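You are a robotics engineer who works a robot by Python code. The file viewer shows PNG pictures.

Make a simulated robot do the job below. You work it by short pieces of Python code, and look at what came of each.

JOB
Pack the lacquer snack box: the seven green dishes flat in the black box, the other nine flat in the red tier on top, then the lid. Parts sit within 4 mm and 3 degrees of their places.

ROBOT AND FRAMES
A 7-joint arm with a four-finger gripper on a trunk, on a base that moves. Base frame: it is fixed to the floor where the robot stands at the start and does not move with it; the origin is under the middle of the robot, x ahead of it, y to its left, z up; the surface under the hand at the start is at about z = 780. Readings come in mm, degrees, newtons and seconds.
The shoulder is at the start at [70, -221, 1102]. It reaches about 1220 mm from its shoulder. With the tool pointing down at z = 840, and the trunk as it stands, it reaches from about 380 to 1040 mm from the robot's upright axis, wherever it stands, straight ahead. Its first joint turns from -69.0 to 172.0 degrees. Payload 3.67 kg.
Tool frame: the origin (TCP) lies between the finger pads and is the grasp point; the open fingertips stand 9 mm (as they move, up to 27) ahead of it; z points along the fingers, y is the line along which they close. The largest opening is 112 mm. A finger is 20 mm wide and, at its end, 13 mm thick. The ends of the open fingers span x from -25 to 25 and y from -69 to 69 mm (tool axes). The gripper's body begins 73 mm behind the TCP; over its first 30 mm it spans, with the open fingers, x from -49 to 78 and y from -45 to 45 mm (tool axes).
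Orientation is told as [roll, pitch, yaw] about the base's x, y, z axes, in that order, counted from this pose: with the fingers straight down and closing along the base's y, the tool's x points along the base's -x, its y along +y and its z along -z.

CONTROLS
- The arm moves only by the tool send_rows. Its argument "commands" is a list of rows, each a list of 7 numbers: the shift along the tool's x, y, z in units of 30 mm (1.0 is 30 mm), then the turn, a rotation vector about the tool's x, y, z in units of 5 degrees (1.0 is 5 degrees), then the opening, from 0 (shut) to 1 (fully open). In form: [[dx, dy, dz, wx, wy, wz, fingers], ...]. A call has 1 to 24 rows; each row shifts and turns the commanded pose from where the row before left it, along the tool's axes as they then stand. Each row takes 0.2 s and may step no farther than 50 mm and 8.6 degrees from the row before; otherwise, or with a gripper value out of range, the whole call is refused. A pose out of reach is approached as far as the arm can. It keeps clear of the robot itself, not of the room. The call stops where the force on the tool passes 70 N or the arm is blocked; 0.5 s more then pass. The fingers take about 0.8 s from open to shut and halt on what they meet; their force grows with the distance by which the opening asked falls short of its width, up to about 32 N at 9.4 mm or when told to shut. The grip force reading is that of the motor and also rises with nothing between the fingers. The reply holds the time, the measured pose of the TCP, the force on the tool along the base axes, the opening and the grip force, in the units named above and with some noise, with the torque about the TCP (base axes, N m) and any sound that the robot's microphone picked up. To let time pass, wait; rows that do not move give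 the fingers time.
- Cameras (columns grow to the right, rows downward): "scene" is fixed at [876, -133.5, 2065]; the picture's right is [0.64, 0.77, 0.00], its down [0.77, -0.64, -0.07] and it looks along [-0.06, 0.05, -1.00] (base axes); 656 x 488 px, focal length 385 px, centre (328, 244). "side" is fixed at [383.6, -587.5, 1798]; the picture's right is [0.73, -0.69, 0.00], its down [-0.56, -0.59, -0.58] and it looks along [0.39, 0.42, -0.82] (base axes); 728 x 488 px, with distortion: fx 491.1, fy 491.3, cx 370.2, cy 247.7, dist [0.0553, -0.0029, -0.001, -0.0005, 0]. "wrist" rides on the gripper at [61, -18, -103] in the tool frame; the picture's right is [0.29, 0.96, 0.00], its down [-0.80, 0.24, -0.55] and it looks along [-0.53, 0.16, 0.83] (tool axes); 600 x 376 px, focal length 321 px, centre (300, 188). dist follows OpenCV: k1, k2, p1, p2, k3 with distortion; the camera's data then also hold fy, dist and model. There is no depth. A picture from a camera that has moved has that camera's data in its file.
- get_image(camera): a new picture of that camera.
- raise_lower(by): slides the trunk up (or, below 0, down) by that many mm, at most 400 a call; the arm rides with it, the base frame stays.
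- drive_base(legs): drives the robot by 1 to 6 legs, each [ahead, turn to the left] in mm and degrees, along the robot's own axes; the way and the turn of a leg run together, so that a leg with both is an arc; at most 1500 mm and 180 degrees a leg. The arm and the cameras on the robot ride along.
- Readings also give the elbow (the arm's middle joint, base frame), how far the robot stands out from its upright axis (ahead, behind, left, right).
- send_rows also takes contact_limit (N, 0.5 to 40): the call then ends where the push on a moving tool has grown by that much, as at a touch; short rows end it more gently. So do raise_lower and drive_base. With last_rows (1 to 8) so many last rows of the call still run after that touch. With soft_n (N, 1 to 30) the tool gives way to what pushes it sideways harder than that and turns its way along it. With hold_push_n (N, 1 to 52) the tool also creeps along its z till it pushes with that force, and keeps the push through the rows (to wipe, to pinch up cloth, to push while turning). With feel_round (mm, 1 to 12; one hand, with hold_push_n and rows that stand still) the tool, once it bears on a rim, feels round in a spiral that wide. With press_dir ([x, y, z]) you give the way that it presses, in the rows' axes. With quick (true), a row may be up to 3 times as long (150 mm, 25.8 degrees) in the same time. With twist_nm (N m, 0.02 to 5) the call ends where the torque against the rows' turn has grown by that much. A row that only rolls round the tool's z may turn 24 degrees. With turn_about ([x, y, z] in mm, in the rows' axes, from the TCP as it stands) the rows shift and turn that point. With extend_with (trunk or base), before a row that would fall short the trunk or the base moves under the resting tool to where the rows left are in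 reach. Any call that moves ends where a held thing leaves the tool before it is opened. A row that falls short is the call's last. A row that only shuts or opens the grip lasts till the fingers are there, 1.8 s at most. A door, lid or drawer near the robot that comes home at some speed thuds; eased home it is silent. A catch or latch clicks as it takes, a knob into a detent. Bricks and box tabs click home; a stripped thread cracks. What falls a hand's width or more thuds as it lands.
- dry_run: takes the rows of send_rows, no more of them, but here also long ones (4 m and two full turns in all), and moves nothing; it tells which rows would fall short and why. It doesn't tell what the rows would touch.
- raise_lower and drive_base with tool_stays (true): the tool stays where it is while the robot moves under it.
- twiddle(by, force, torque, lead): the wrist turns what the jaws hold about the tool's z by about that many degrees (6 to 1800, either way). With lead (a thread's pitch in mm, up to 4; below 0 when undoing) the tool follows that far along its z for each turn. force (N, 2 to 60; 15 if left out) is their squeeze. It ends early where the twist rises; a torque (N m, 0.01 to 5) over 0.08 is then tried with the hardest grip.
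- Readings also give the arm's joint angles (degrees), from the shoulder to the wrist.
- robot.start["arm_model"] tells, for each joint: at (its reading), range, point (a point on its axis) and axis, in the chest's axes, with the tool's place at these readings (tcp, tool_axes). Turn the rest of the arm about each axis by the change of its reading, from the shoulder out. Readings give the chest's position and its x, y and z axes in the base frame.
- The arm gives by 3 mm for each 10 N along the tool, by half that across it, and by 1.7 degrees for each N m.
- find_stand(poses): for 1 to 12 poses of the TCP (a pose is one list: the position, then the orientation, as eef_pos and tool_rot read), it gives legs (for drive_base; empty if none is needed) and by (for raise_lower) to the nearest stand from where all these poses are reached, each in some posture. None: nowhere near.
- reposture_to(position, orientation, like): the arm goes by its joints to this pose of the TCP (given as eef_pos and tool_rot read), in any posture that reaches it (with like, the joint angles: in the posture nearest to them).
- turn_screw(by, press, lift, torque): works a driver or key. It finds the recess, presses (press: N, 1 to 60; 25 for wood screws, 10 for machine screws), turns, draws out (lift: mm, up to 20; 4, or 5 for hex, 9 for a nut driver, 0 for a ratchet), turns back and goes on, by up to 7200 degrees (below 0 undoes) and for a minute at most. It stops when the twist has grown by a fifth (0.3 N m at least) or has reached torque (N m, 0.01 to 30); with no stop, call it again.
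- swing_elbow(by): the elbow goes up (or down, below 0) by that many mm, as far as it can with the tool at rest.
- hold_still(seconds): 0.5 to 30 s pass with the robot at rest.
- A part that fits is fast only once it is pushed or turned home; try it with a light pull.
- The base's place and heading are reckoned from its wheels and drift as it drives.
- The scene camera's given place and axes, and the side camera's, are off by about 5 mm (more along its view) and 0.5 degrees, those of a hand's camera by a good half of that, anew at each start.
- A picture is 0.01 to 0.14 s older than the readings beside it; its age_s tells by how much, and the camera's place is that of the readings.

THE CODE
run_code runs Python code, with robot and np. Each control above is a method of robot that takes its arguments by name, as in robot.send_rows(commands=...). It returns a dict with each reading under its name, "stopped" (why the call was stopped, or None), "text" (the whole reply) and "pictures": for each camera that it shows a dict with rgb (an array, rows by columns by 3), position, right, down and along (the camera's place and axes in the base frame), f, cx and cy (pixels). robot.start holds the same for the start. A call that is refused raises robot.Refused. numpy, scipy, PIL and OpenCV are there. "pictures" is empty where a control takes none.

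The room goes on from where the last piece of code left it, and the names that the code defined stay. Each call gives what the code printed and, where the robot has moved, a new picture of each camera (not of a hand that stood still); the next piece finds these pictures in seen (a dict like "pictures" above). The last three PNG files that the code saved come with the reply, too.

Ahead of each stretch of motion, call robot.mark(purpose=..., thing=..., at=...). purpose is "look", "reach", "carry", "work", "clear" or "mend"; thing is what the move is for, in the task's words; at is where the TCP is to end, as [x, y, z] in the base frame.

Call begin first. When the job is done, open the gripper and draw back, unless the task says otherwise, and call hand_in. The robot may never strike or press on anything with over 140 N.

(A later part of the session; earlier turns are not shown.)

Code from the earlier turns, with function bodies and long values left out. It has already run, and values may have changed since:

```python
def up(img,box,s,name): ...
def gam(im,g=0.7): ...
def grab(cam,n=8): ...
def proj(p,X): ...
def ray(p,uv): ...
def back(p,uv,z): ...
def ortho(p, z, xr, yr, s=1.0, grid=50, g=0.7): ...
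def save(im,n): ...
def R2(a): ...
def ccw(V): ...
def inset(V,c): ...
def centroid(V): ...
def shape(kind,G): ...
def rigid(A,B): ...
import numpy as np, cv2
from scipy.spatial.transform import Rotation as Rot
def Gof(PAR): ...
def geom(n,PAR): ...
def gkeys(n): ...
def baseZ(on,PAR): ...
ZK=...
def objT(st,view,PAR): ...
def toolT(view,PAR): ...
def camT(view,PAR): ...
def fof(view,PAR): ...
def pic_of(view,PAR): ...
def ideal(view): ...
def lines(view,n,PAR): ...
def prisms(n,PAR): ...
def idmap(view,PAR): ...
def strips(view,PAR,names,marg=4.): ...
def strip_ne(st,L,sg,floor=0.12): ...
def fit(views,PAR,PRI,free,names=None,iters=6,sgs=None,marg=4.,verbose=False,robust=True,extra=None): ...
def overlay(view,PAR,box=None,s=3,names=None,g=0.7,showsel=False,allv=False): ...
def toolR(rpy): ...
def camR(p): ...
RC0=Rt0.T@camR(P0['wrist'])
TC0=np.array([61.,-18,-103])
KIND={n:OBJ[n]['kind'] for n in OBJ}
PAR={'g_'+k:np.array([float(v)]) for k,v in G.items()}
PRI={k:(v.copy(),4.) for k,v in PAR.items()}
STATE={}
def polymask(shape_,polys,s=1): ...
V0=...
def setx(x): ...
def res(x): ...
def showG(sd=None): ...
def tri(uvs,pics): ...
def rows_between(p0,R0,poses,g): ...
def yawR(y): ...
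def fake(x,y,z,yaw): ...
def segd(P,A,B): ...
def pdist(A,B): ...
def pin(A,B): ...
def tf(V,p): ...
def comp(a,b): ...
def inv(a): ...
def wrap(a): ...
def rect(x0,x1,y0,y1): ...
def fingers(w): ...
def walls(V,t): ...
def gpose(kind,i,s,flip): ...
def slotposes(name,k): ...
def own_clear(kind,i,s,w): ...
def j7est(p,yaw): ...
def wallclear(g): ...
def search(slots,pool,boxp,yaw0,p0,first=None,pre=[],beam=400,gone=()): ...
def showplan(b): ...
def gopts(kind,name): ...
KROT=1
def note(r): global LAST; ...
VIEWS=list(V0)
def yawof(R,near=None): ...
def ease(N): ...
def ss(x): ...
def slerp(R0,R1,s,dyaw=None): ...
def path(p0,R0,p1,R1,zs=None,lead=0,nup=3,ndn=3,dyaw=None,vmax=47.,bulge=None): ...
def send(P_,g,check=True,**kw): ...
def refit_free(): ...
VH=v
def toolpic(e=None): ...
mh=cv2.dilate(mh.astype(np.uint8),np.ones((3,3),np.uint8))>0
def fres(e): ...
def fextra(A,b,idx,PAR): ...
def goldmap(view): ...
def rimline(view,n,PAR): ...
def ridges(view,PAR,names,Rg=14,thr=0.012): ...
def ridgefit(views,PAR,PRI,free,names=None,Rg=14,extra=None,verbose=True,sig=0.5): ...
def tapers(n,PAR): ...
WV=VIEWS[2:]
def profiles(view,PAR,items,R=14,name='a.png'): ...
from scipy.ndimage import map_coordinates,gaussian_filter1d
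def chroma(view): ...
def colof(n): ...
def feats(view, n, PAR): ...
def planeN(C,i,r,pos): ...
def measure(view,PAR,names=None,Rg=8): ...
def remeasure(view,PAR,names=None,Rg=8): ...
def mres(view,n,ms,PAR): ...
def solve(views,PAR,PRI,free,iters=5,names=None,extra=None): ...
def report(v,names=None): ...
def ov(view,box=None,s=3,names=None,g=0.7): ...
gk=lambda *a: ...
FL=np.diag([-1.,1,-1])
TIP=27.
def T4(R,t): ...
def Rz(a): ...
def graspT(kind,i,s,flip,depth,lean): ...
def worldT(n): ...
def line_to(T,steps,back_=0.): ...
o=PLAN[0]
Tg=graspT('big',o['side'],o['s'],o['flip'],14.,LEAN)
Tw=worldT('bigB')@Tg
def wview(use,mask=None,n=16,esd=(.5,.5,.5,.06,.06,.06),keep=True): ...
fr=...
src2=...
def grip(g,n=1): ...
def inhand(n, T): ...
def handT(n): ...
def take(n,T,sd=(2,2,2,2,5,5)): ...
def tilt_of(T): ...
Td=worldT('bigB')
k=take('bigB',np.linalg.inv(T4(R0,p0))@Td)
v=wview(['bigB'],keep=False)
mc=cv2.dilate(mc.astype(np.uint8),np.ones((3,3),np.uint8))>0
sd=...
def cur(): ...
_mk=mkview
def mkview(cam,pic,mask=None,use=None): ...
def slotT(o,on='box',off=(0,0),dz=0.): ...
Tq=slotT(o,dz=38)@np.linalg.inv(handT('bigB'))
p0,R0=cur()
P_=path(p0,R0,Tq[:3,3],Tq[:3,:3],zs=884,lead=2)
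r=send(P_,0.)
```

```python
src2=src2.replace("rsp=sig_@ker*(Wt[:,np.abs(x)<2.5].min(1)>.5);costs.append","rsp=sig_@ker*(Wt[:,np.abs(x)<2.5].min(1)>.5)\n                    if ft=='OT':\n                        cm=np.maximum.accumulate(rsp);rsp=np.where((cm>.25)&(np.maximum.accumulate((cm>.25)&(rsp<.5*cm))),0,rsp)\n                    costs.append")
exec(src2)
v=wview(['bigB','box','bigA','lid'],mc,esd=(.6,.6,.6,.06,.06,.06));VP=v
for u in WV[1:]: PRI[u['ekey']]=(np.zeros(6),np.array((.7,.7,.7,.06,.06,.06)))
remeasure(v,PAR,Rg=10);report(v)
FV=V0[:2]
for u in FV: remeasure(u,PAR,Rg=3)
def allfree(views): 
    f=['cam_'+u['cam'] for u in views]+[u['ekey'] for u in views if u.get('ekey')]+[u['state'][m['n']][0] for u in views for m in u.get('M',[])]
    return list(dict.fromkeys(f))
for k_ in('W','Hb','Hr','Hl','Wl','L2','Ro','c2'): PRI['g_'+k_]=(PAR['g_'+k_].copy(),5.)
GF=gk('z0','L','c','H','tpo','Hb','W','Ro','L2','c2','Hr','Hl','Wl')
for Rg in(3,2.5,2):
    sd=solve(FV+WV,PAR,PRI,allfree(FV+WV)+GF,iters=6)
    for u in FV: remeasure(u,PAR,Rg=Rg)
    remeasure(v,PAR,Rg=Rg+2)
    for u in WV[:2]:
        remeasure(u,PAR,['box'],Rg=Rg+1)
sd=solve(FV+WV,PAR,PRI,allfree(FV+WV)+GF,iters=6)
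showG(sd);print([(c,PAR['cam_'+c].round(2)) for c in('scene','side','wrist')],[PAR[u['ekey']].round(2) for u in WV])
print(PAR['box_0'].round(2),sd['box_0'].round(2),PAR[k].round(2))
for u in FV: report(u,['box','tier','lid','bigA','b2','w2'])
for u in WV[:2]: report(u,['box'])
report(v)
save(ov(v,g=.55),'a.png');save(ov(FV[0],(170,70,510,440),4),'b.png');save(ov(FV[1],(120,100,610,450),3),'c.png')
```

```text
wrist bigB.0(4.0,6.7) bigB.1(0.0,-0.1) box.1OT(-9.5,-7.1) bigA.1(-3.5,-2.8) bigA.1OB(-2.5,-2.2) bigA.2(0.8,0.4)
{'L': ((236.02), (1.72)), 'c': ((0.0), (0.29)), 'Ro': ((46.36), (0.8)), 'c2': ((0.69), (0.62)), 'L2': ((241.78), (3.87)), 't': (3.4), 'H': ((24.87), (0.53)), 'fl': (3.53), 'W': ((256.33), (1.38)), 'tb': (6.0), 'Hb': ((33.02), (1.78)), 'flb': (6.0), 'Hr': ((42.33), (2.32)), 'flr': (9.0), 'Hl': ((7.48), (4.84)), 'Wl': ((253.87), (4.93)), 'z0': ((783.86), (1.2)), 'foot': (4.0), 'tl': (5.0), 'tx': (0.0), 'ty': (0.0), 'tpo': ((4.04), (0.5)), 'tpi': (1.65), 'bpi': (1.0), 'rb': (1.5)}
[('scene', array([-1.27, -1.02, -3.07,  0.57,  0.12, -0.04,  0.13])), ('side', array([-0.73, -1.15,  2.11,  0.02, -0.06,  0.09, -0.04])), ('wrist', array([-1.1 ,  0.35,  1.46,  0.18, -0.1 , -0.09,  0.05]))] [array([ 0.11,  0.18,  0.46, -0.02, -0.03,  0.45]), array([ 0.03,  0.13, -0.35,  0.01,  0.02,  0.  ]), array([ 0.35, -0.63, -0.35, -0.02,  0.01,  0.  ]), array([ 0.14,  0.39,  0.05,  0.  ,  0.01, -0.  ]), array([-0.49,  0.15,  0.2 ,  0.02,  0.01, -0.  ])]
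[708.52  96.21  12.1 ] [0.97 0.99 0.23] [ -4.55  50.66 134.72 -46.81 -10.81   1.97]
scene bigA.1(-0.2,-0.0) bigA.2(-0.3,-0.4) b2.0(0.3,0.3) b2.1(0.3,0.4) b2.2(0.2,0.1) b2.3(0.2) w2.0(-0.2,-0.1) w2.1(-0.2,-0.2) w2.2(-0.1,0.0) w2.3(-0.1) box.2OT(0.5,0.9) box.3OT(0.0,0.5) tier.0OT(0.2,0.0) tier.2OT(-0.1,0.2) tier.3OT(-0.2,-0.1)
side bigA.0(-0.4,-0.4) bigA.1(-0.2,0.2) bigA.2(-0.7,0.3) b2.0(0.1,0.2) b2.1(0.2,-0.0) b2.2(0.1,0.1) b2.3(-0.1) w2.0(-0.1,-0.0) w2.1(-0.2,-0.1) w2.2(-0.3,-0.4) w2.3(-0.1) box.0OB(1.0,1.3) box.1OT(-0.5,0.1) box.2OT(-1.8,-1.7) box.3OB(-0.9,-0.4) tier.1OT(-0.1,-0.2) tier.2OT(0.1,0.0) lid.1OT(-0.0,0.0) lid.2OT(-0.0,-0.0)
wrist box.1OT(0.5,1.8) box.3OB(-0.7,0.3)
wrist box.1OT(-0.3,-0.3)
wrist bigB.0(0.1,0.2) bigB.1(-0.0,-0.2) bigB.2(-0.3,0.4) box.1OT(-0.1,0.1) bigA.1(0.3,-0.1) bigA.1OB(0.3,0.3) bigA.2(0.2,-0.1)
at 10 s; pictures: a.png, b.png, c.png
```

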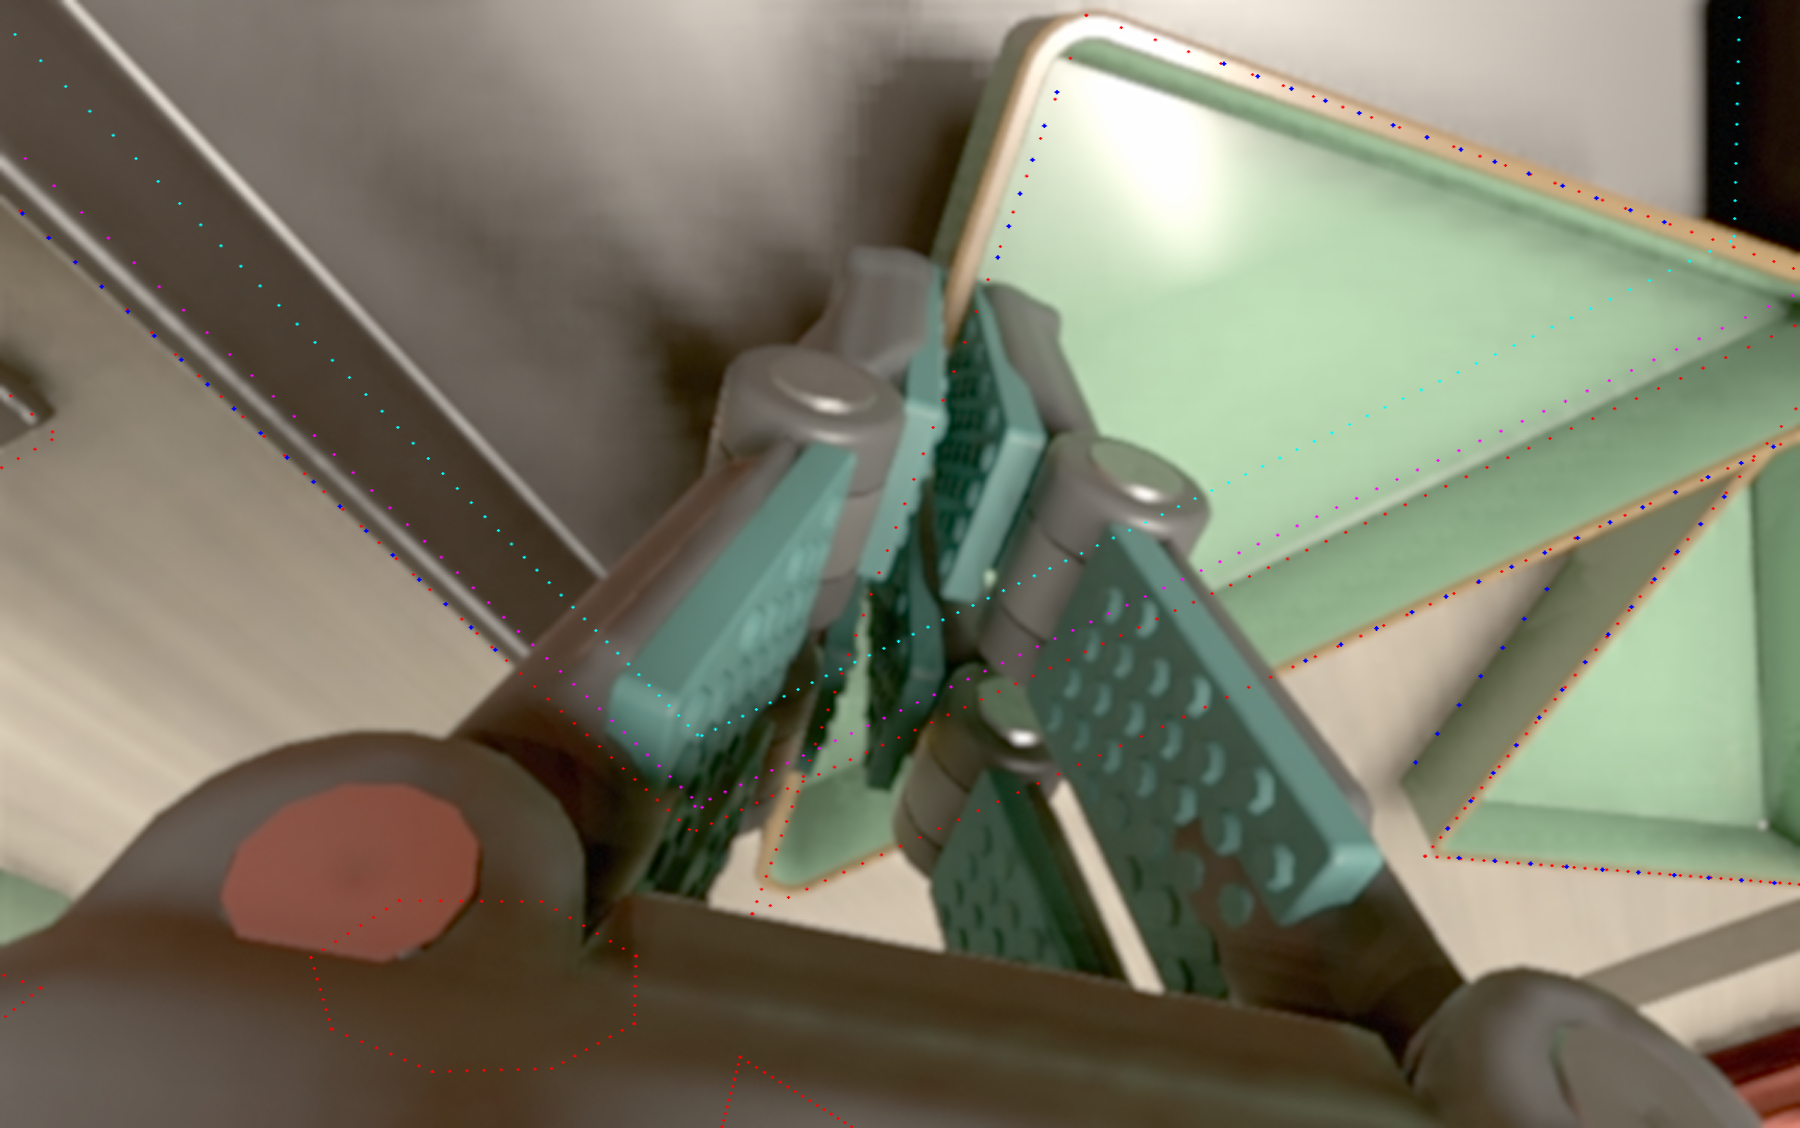

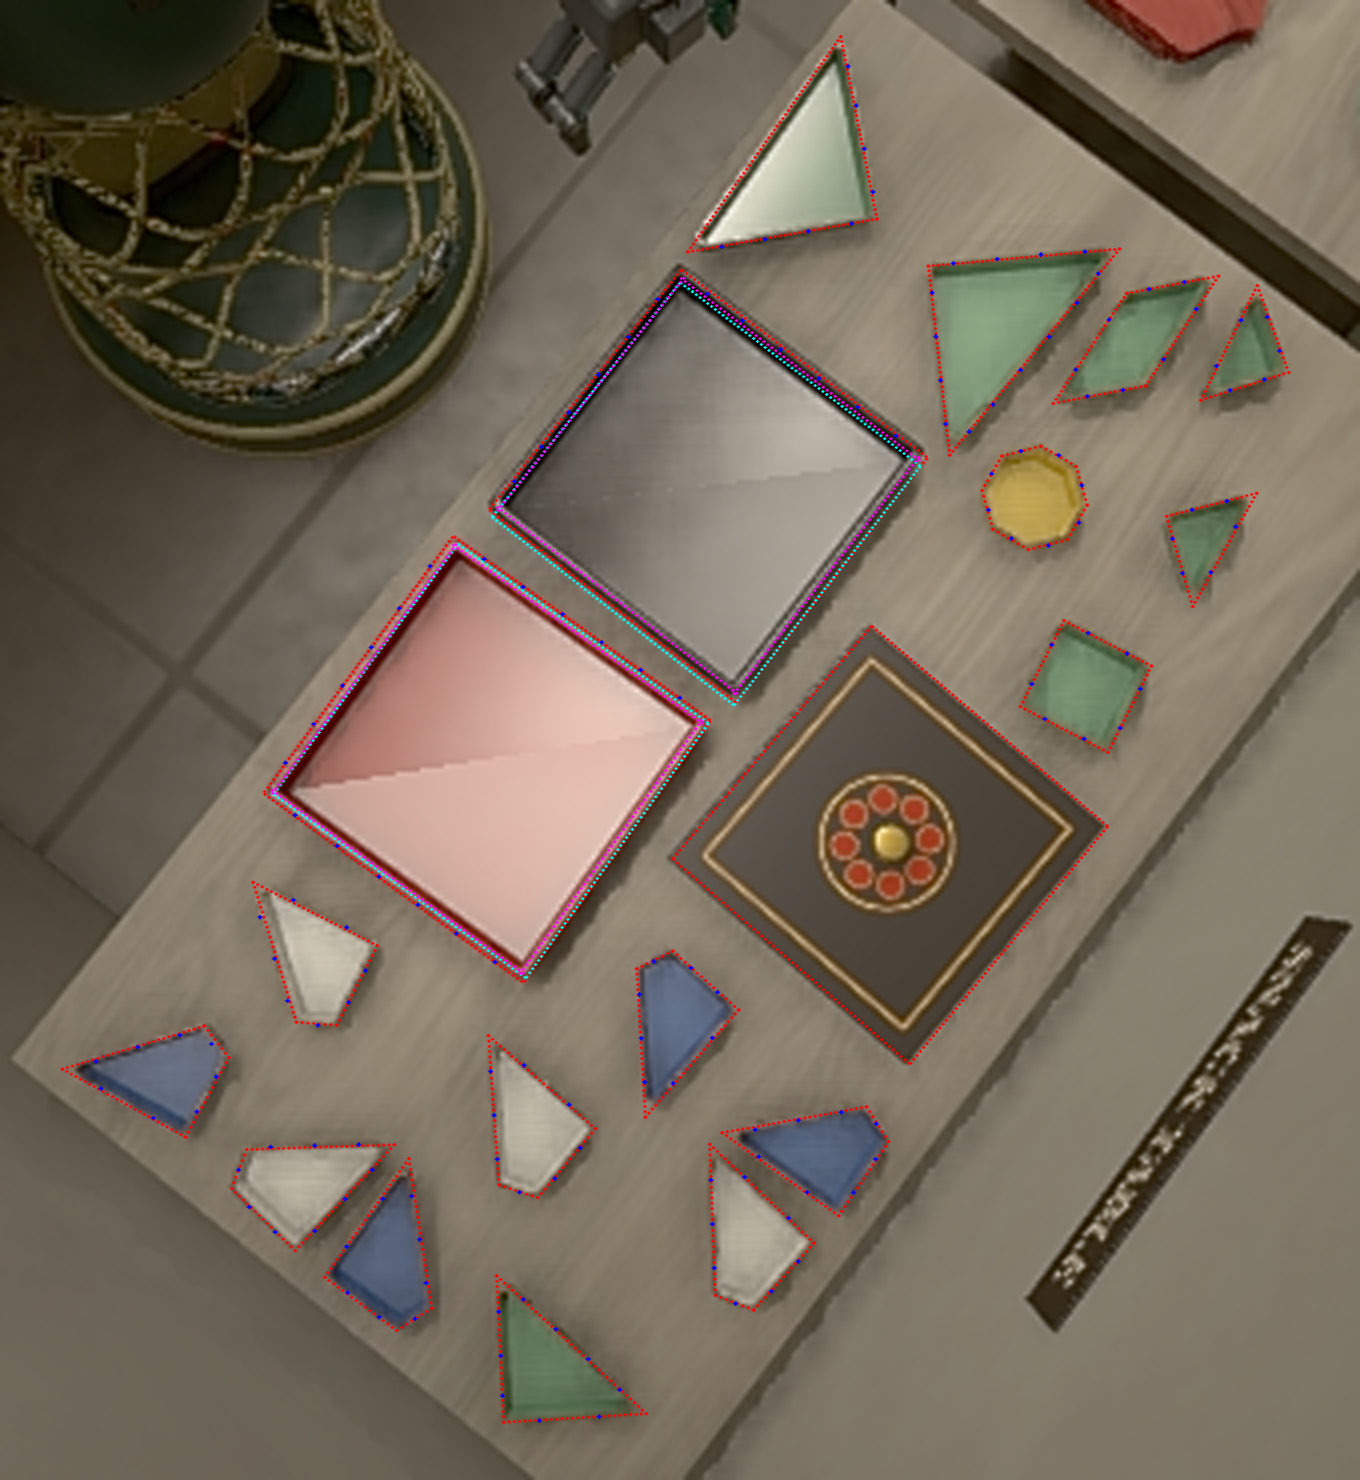

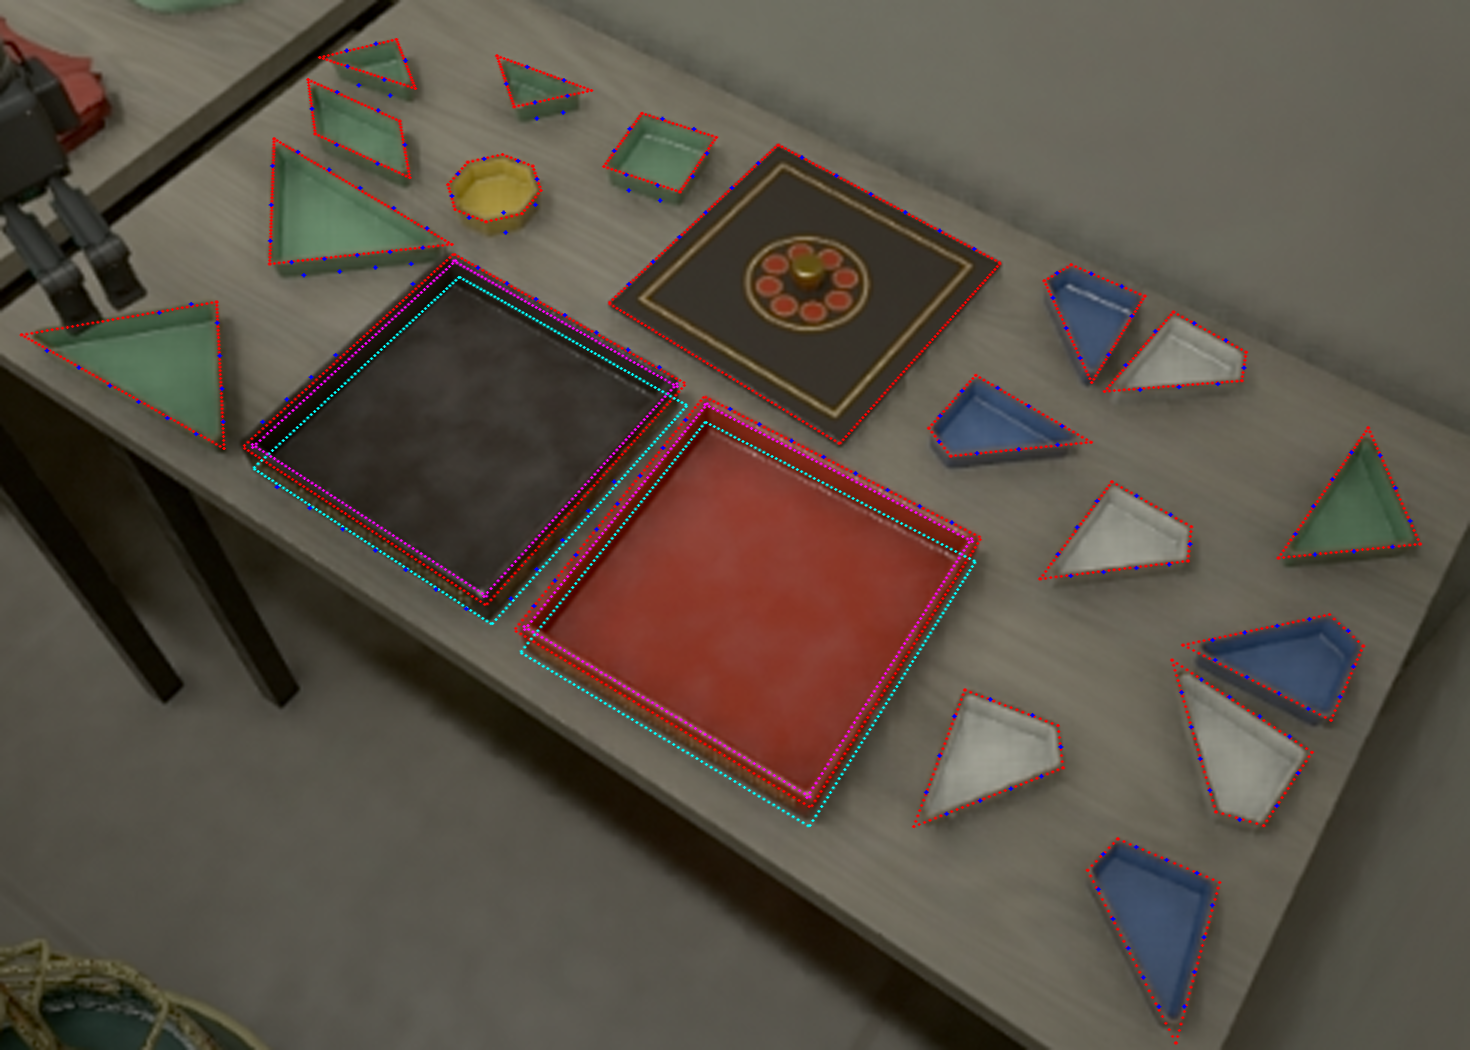

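```python
src2=src2.replace("rb=G['rb'];return {'OT':(W(inset(V,rb),zt-rb),rb),'OB':(W(inset(V,1.),zb+1),1.),'IT':(W(inset(V,t-rb),zt-rb),-rb)}",
"rb=G['rb'];return {'OT':(W(inset(V,rb),zt-rb),rb),'OB':(W(inset(V,1.),zb+1+(G['footb'] if KIND[n]=='box' else 0)),1.),'IT':(W(inset(V,t-rb),zt-rb),-rb),'HO':(W(inset(V,rb*.55),zt-.2),0.),'HI':(W(inset(V,t-rb*.55),zt-.2),0.),'HB':(W(inset(V,t+G['bpi']+.6),zf+.2),0.),'IB':(W(inset(V,t+G['bpi']+.3),zf+.4),0.)}")
src2=src2.replace("if ft=='IT' and KIND[n]!='tier': continue","if ft in('HO','HI','HB','IB') or ft=='IT' and KIND[n]!='tier': continue")
src2=src2.replace("+['tx','ty','rb']","+['tx','ty','rb','footb']").replace("if ft=='OB' and (KIND[n] not in('box','tier')): continue","if ft in('HO','HI','HB') or ft=='OB' and (KIND[n] not in('box','tier')): continue").replace("'OB':(0,255,255)}","'OB':(0,255,255),'IB':(255,255,0)}")
src2=src2.replace("view['M']=[m for m in view.get('M',[]) if names and m['n'] not in names]+ms","view['M']=[m for m in view.get('M',[]) if m.get('man') or names and m['n'] not in names]+[m for m in ms if (m['n'],m['i'],m['ft']) not in view.get('drop',[])]")
# rim: must be more golden than the inside; glare (which washes colour out) is allowed for
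src2=src2.replace("Cc=np.linalg.solve(A_,b_);rs=","Cc=np.linalg.solve(A_,b_);gd=np.array(LEV['gold'])-LEV[colof(n)];gd/=np.linalg.norm(gd);low=np.maximum(.55*np.dot(np.array(LEV['gold'])-LEV[colof(n)],gd)-(Cc[:,1]-Cc[:,2])@gd,0)**2*6+np.maximum(.1-Cc[:,1,0],0)**2*40;rs=")
src2=src2.replace("cst=cst+(1-Wt).sum(1)*.0012","cst=cst+low+(1-Wt).sum(1)*.0012")
exec(src2)
PAR['g_footb']=np.array([1.]);PRI['g_footb']=(np.array([1.]),3.)
def manual(view,n,i,ft,a,b,kind='ridge',R=3,sig=.5):
    a,b=np.array(a,float),np.array(b,float);L=np.linalg.norm(b-a);e=(b-a)/L;nn=np.array([-e[1],e[0]]);lum=chroma(view)[...,2];pts=[];K=max(2,int(L/22))
    for s_ in np.array_split(np.arange(2,L-2),K):
        offs=np.arange(-R,R+.01,.1);Pq=a+s_[:,None,None]*e+offs[None,:,None]*nn;pr=map_coordinates(lum,[Pq[...,1]-.5,Pq[...,0]-.5],order=3,mode='nearest').mean(0)
        if kind!='ridge': pr=np.abs(np.gradient(gaussian_filter1d(pr,4,mode='nearest')))
        pts.append(a+s_.mean()*e+offs[np.argmax(pr)]*nn)
    view['M']=[m for m in view.get('M',[]) if (m['n'],m['i'],m['ft'])!=(n,i,ft)]+[dict(n=n,i=i,ft=ft,q=np.array(pts),off=0,sig=sig*np.sqrt((K+2)/2.5),man=True)]
z3=lambda *p:np.array(p)/3.
manual(VP,'box',1,'HI',z3(0,160),z3(515,650));manual(VP,'box',1,'HB',z3(68,0),z3(595,567));manual(VP,'box',3,'IB',z3(1706,10),z3(1703,205),'edge',sig=.8)
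manual(VH,'box',2,'HO',z3(0,152),z3(400,555));manual(WV[3],'box',2,'HO',z3(0,603),z3(215,742))
z4=lambda x,y,o:np.array([x,y])/4.+o
manual(WV[0],'box',3,'HO',z4(235,171,(100,40)),z4(750,214,(100,40)),R=2);manual(WV[0],'box',1,'HB',z4(250,738,(100,40)),z4(710,766,(100,40)),R=2);manual(WV[0],'box',1,'HI',z4(350,805,(100,40)),z4(705,829,(100,40)),R=2)
manual(WV[1],'box',1,'HB',z4(150,497,(100,0)),z4(325,547,(100,0)),R=2);manual(WV[1],'box',1,'HI',z4(210,580,(100,0)),z4(312,606,(100,0)),R=2)
WV[0]['drop']=[('box',1,'OT')];WV[1]['drop']=[('box',1,'OT')]
FV[0]['drop']=[('box',i,f) for i in range(4) for f in('OT','OB')];FV[1]['drop']=[('box',i,'OB') for i in range(4)]+[('tier',i,'OB') for i in range(4)]
PAR[k][:]=[-4.12,49.47,134.98,-45.12,-7.0,0.]
for u in FV+WV[:2]: remeasure(u,PAR,['box','tier'] if u['cam']!='wrist' else ['box'],Rg=3)
remeasure(VP,PAR,['bigB'],Rg=5)
PRI['g_Hb']=(np.array([40.]),5.);PRI['g_tb']=(np.array([6.]),2.);PRI['g_flb']=(np.array([6.]),4.);PRI['g_bpi']=(np.array([0.]),.5)
GF=gk('z0','L','c','H','tpo','Hb','W','Ro','L2','c2','Hr','Hl','Wl','tb','flb','footb','bpi')
for Rg in(3,2):
    sd=solve(FV+WV,PAR,PRI,allfree(FV+WV)+GF,iters=8)
    for u in FV+WV[:2]: remeasure(u,PAR,Rg=Rg)
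    remeasure(VP,PAR,Rg=Rg+1)
sd=solve(FV+WV,PAR,PRI,allfree(FV+WV)+GF,iters=6)
showG(sd);print([(c,PAR['cam_'+c].round(2)) for c in('scene','side','wrist')],[PAR[u['ekey']].round(2) for u in WV])
print(PAR['box_0'].round(2),sd['box_0'].round(2),PAR[k].round(2),sd[k].round(2))
for u in FV: report(u,['box','tier','lid'])
for u in WV[:4]: report(u,['box'])
report(VP)
save(ov(VP,g=.55),'a.png');save(ov(WV[0],(100,50,330,270),6,g=.55),'b.png');save(ov(FV[1],(180,160,470,380),5,g=.55),'c.png')
```

```text
{'L': ((236.3), (1.4)), 'c': ((0.14), (0.24)), 'Ro': ((45.87), (0.7)), 'c2': ((0.54), (0.61)), 'L2': ((240.41), (3.73)), 't': (3.4), 'H': ((25.03), (0.53)), 'fl': (3.53), 'W': ((252.28), (0.81)), 'tb': ((5.2), (0.23)), 'Hb': ((40.67), (0.72)), 'flb': ((1.69), (1.12)), 'Hr': ((47.11), (1.9)), 'flr': (9.0), 'Hl': ((7.47), (4.84)), 'Wl': ((253.86), (4.93)), 'z0': ((783.75), (1.2)), 'foot': (4.0), 'tl': (5.0), 'tx': (0.0), 'ty': (0.0), 'tpo': ((4.3), (0.48)), 'tpi': (1.65), 'bpi': ((0.16), (0.48)), 'rb': (1.5), 'footb': ((-0.61), (0.88))}
[('scene', array([-2.24, -0.9 , -3.99,  0.59,  0.11, -0.04,  0.17])), ('side', array([-1.28,  0.34,  2.18, -0.01, -0.04,  0.08, -0.02])), ('wrist', array([-1.2 ,  0.14,  1.11,  0.13,  0.02, -0.15,  0.04]))] [array([-1.38,  0.56,  0.64,  0.03, -0.05,  0.18]), array([ 0.55,  0.23, -0.37,  0.01,  0.03, -0.  ]), array([ 0.22, -0.58, -0.99, -0.02,  0.01, -0.  ]), array([-0.03,  0.52, -0.35, -0.02,  0.03, -0.  ]), array([-0.59, -0.19,  1.1 , -0.  ,  0.01,  0.02])]
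[705.28  97.43  12.39] [0.73 0.93 0.2 ] [ -4.79  49.83 134.8  -46.23 -10.41   1.78] [0.98 1.79 0.33 1.66 2.22 2.14]
scene tier.0OT(-0.2,-0.4) tier.2OT(-0.5,-0.3) tier.3OT(-0.2,-0.1)
side box.1OT(-0.2,0.0) box.2OT(-0.2,-0.4) tier.1OT(-0.1,-0.2) tier.2OT(0.0,-0.0) lid.1OT(-0.0,0.0) lid.2OT(-0.0,-0.0)
wrist box.3HO(0.3,-0.1) box.1HB(-0.9,-0.8) box.1HI(0.0,0.2) box.3OB(-1.0,-1.1)
wrist box.1HB(0.1,0.2) box.1HI(0.0,0.0) box.2OB(-0.4,-0.3)
wrist box.2OB(-0.4,-0.4) box.2HO(0.4,0.4)
wrist box.2OB(0.3,0.1) box.2HO(-0.3,0.0)
wrist box.1HI(-0.3,0.1) box.1HB(-0.2,0.2) box.3IB(1.7,1.6) box.1OT(0.2,0.0) bigB.0(0.1,0.3) bigB.1(-0.2,-0.3) bigA.1(0.3,-0.1) bigA.1OB(0.1,0.1) bigA.2(0.1,-0.1)
at 10 s; pictures: a.png, b.png, c.png
```

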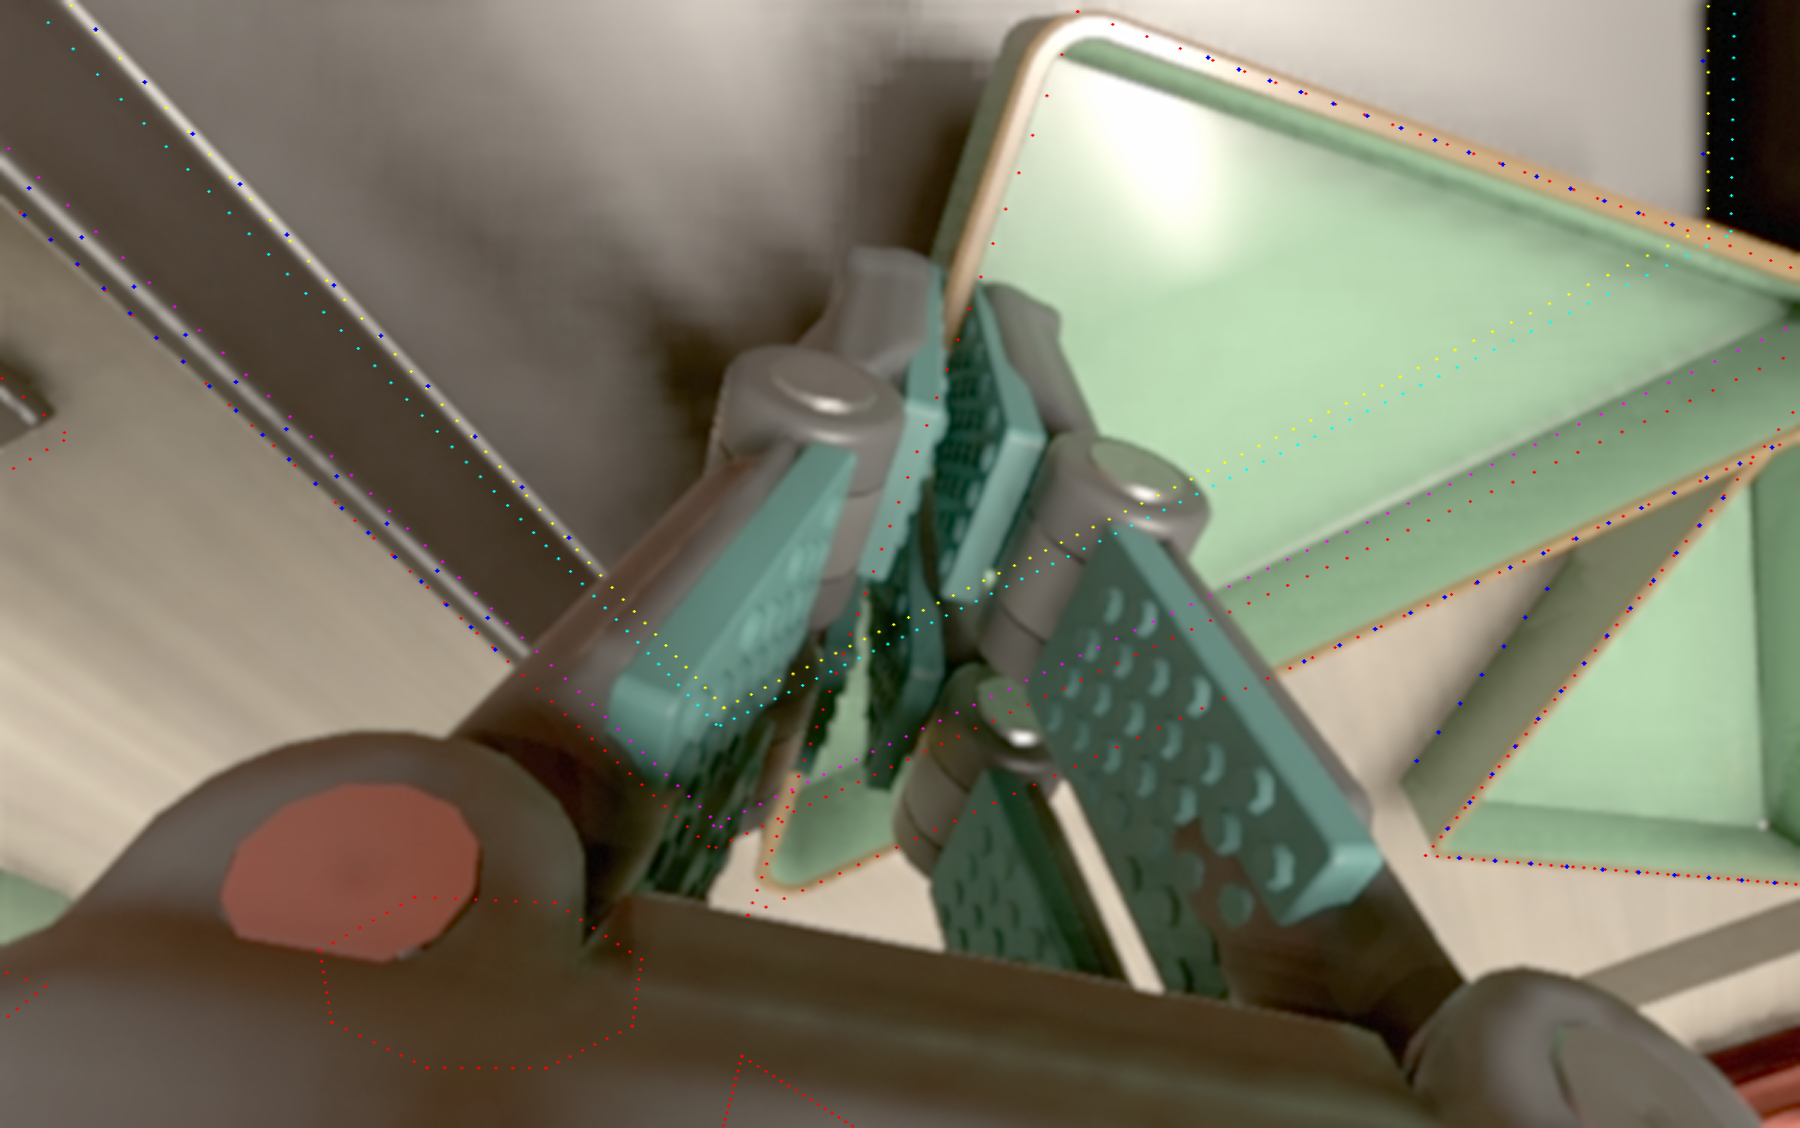

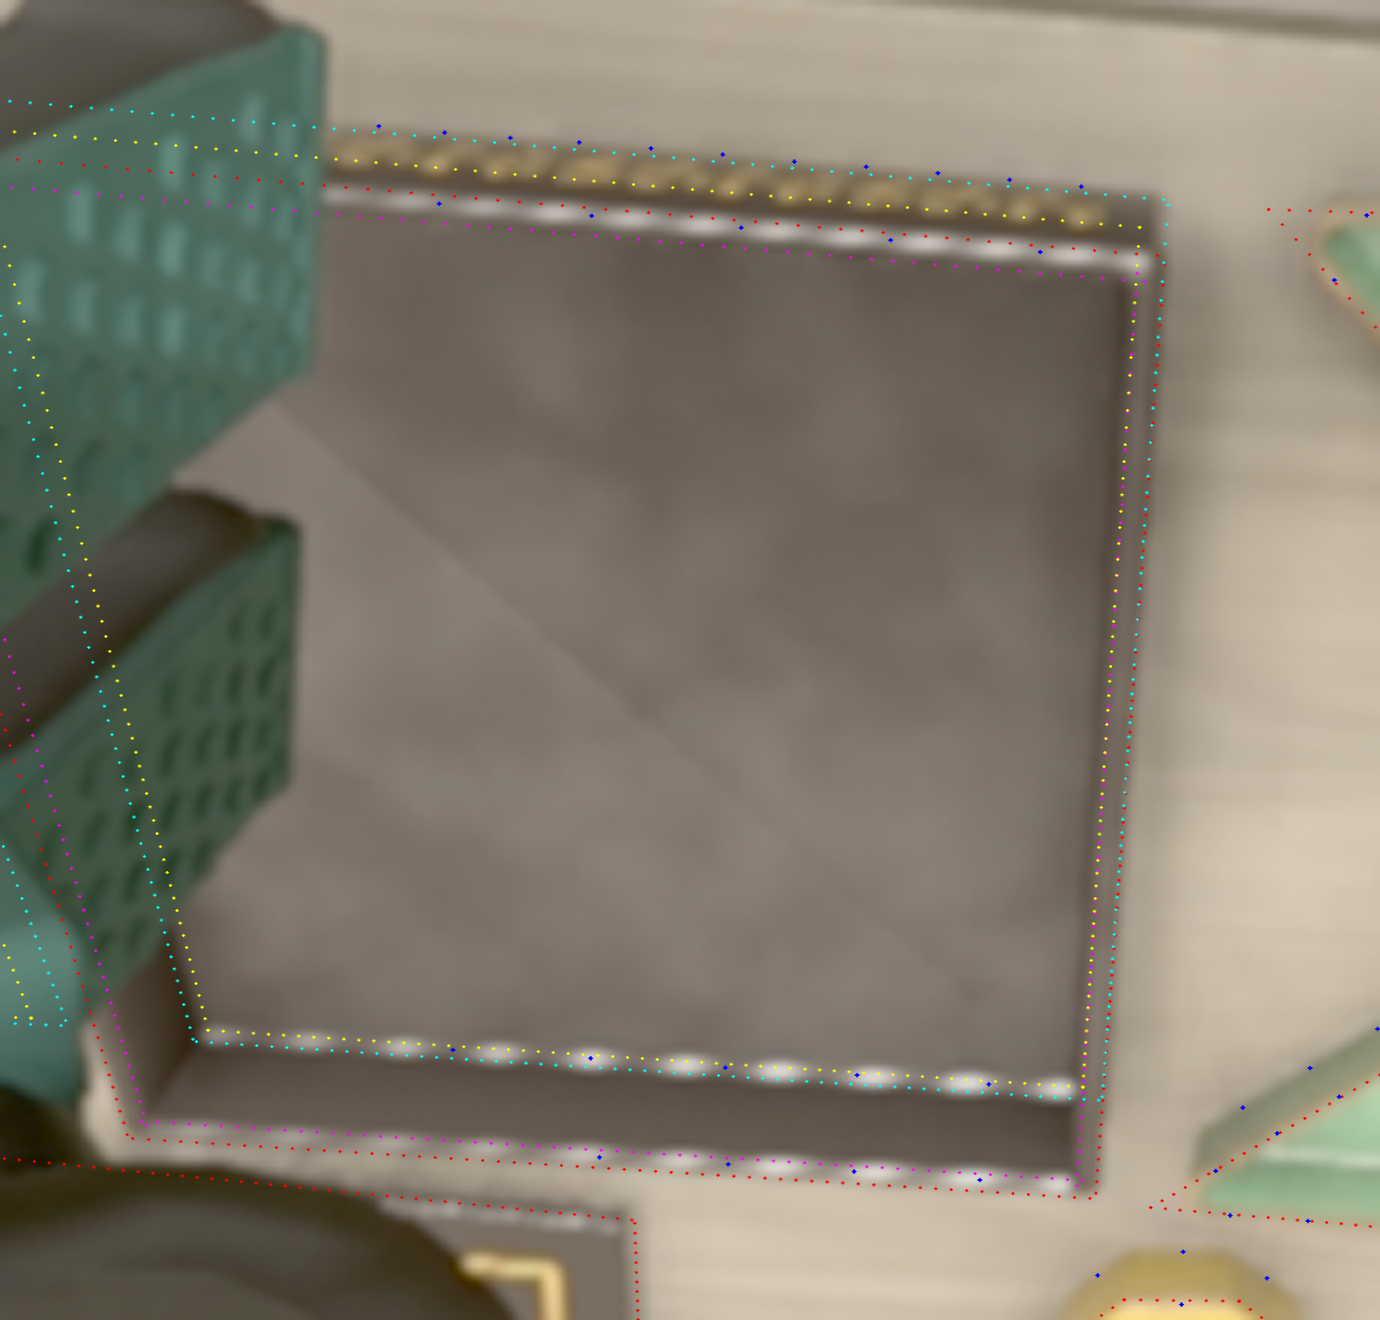

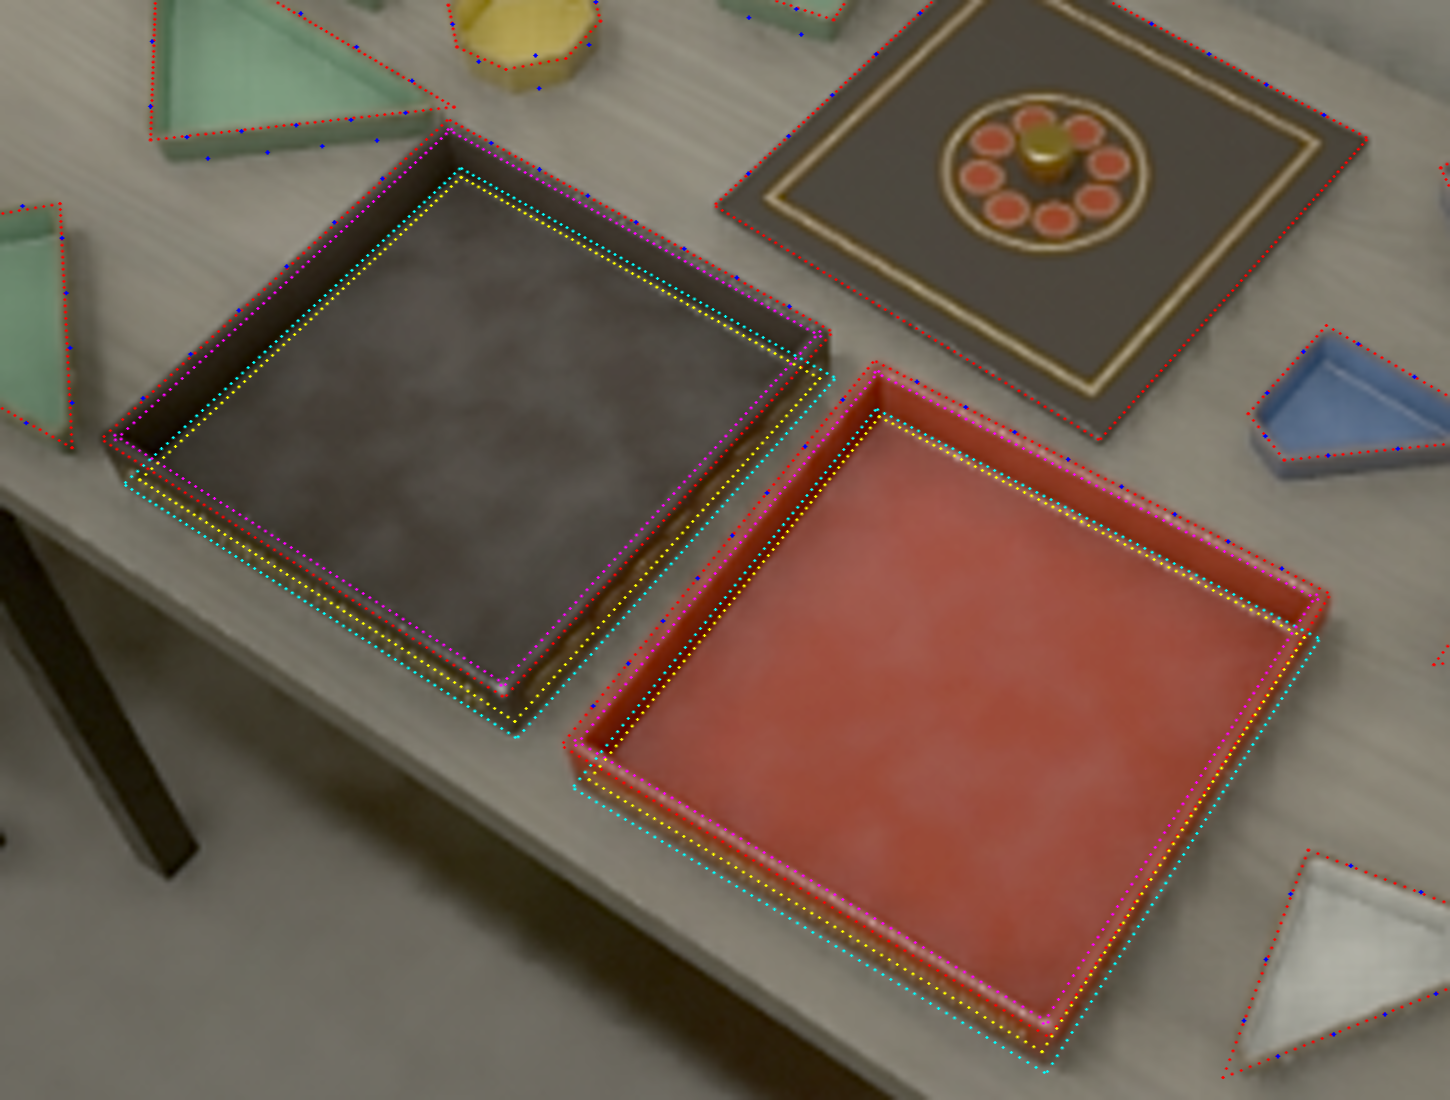

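```python
H0={};ZK['hand2']=[];_objT=objT
def objT(st,view,PAR):
    if st[1]!='hand2': return _objT(st,view,PAR)
    p=PAR[st[0]];T0=H0[st[0]];c=np.array([0,0,TIP-7]);Rp=Rot.from_rotvec(np.radians(p[3:])).as_matrix();Rt,tt=toolT(view,PAR)
    return Rt@Rp@T0[:3,:3],tt+Rt@(Rp@(T0[:3,3]-c)+c+p[:3])
def take(n,T,sd=(1.2,.35,1.,4.,1.2,.3)):
    k=n+'_g%d'%len(H0);H0[k]=T.copy();PAR[k]=np.zeros(6);PRI[k]=(np.zeros(6),np.array(sd,float));STATE[n]=(k,'hand2');return k
# pose at the moment of the pinch, from the view before shutting
u=WV[3];Tt=T4(*toolT(u,PAR));Th=np.linalg.inv(Tt)@T4(*objT(('bigB_0','table'),u,PAR))
def beadpts(n,T,i):
    G=Gof(PAR);C=inset(shape(KIND[n],G),G['t']/2);return (np.c_[C,np.full(len(C),G['H']-G['t']/2)]@T[:3,:3].T+T[:3,3])[[i,(i+1)%len(C)]]
print(beadpts('bigB',Th,2).round(2))
k=take('bigB',Th,sd=(1,1,1,4,1.2,.5));VP['state']['bigB']=STATE['bigB']
# the pinched wall's bead is under glare here: take its two edges by brightness
manual(VP,'bigB',2,'rim',z3(1019,95),z3(964,280),R=2,sig=.6)
print([m['q'].round(1) for m in VP['M'] if m['n']=='bigB' and m['i']==2])
remeasure(VP,PAR,['bigB'],Rg=9);VP['M']=[m for m in VP['M'] if not(m['n']=='bigB' and m['i']==2 and not m.get('man'))]
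sd=solve([VP],PAR,PRI,[k],iters=8);print(PAR[k].round(2),sd[k].round(2));report(VP,['bigB'])
print(beadpts('bigB',handT('bigB'),2).round(2))
Tt=T4(*toolT(VP,PAR));Tnow=Tt@handT('bigB');print('tilt',tilt_of(Tnow),'in box frame',(np.linalg.inv(slotT(o))@Tnow).round(3))
save(ov(VP,(240,0,600,310),4,names=['bigB']),'a.png')
```

```text
[[  57.69   -0.4    15.46]
 [-103.13    0.17   15.38]]
[array([[336.7,  48.5],
       [327.3,  77.5]])]
[ 0.16 -0.08  0.29  2.21  0.45  0.21] [0.15 0.31 0.92 0.38 0.53 0.16]
wrist bigB.2(-0.2,0.3) bigB.0(0.1,-0.0) bigB.1(-0.1,-0.2)
[[ 5.781e+01 -9.000e-02  1.528e+01]
 [-1.030e+02 -1.400e-01  1.649e+01]]
tilt [-1.69143303 -1.14113579] in box frame [[ 1.0000e+00 -3.0000e-03  1.3000e-02  1.6490e+00]
 [ 3.0000e-03  9.9900e-01 -3.3000e-02 -7.9700e-01]
 [-1.3000e-02  3.3000e-02  9.9900e-01  4.2671e+01]
 [ 0.0000e+00  0.0000e+00  0.0000e+00  1.0000e+00]]
at 10 s; pictures: a.png
```

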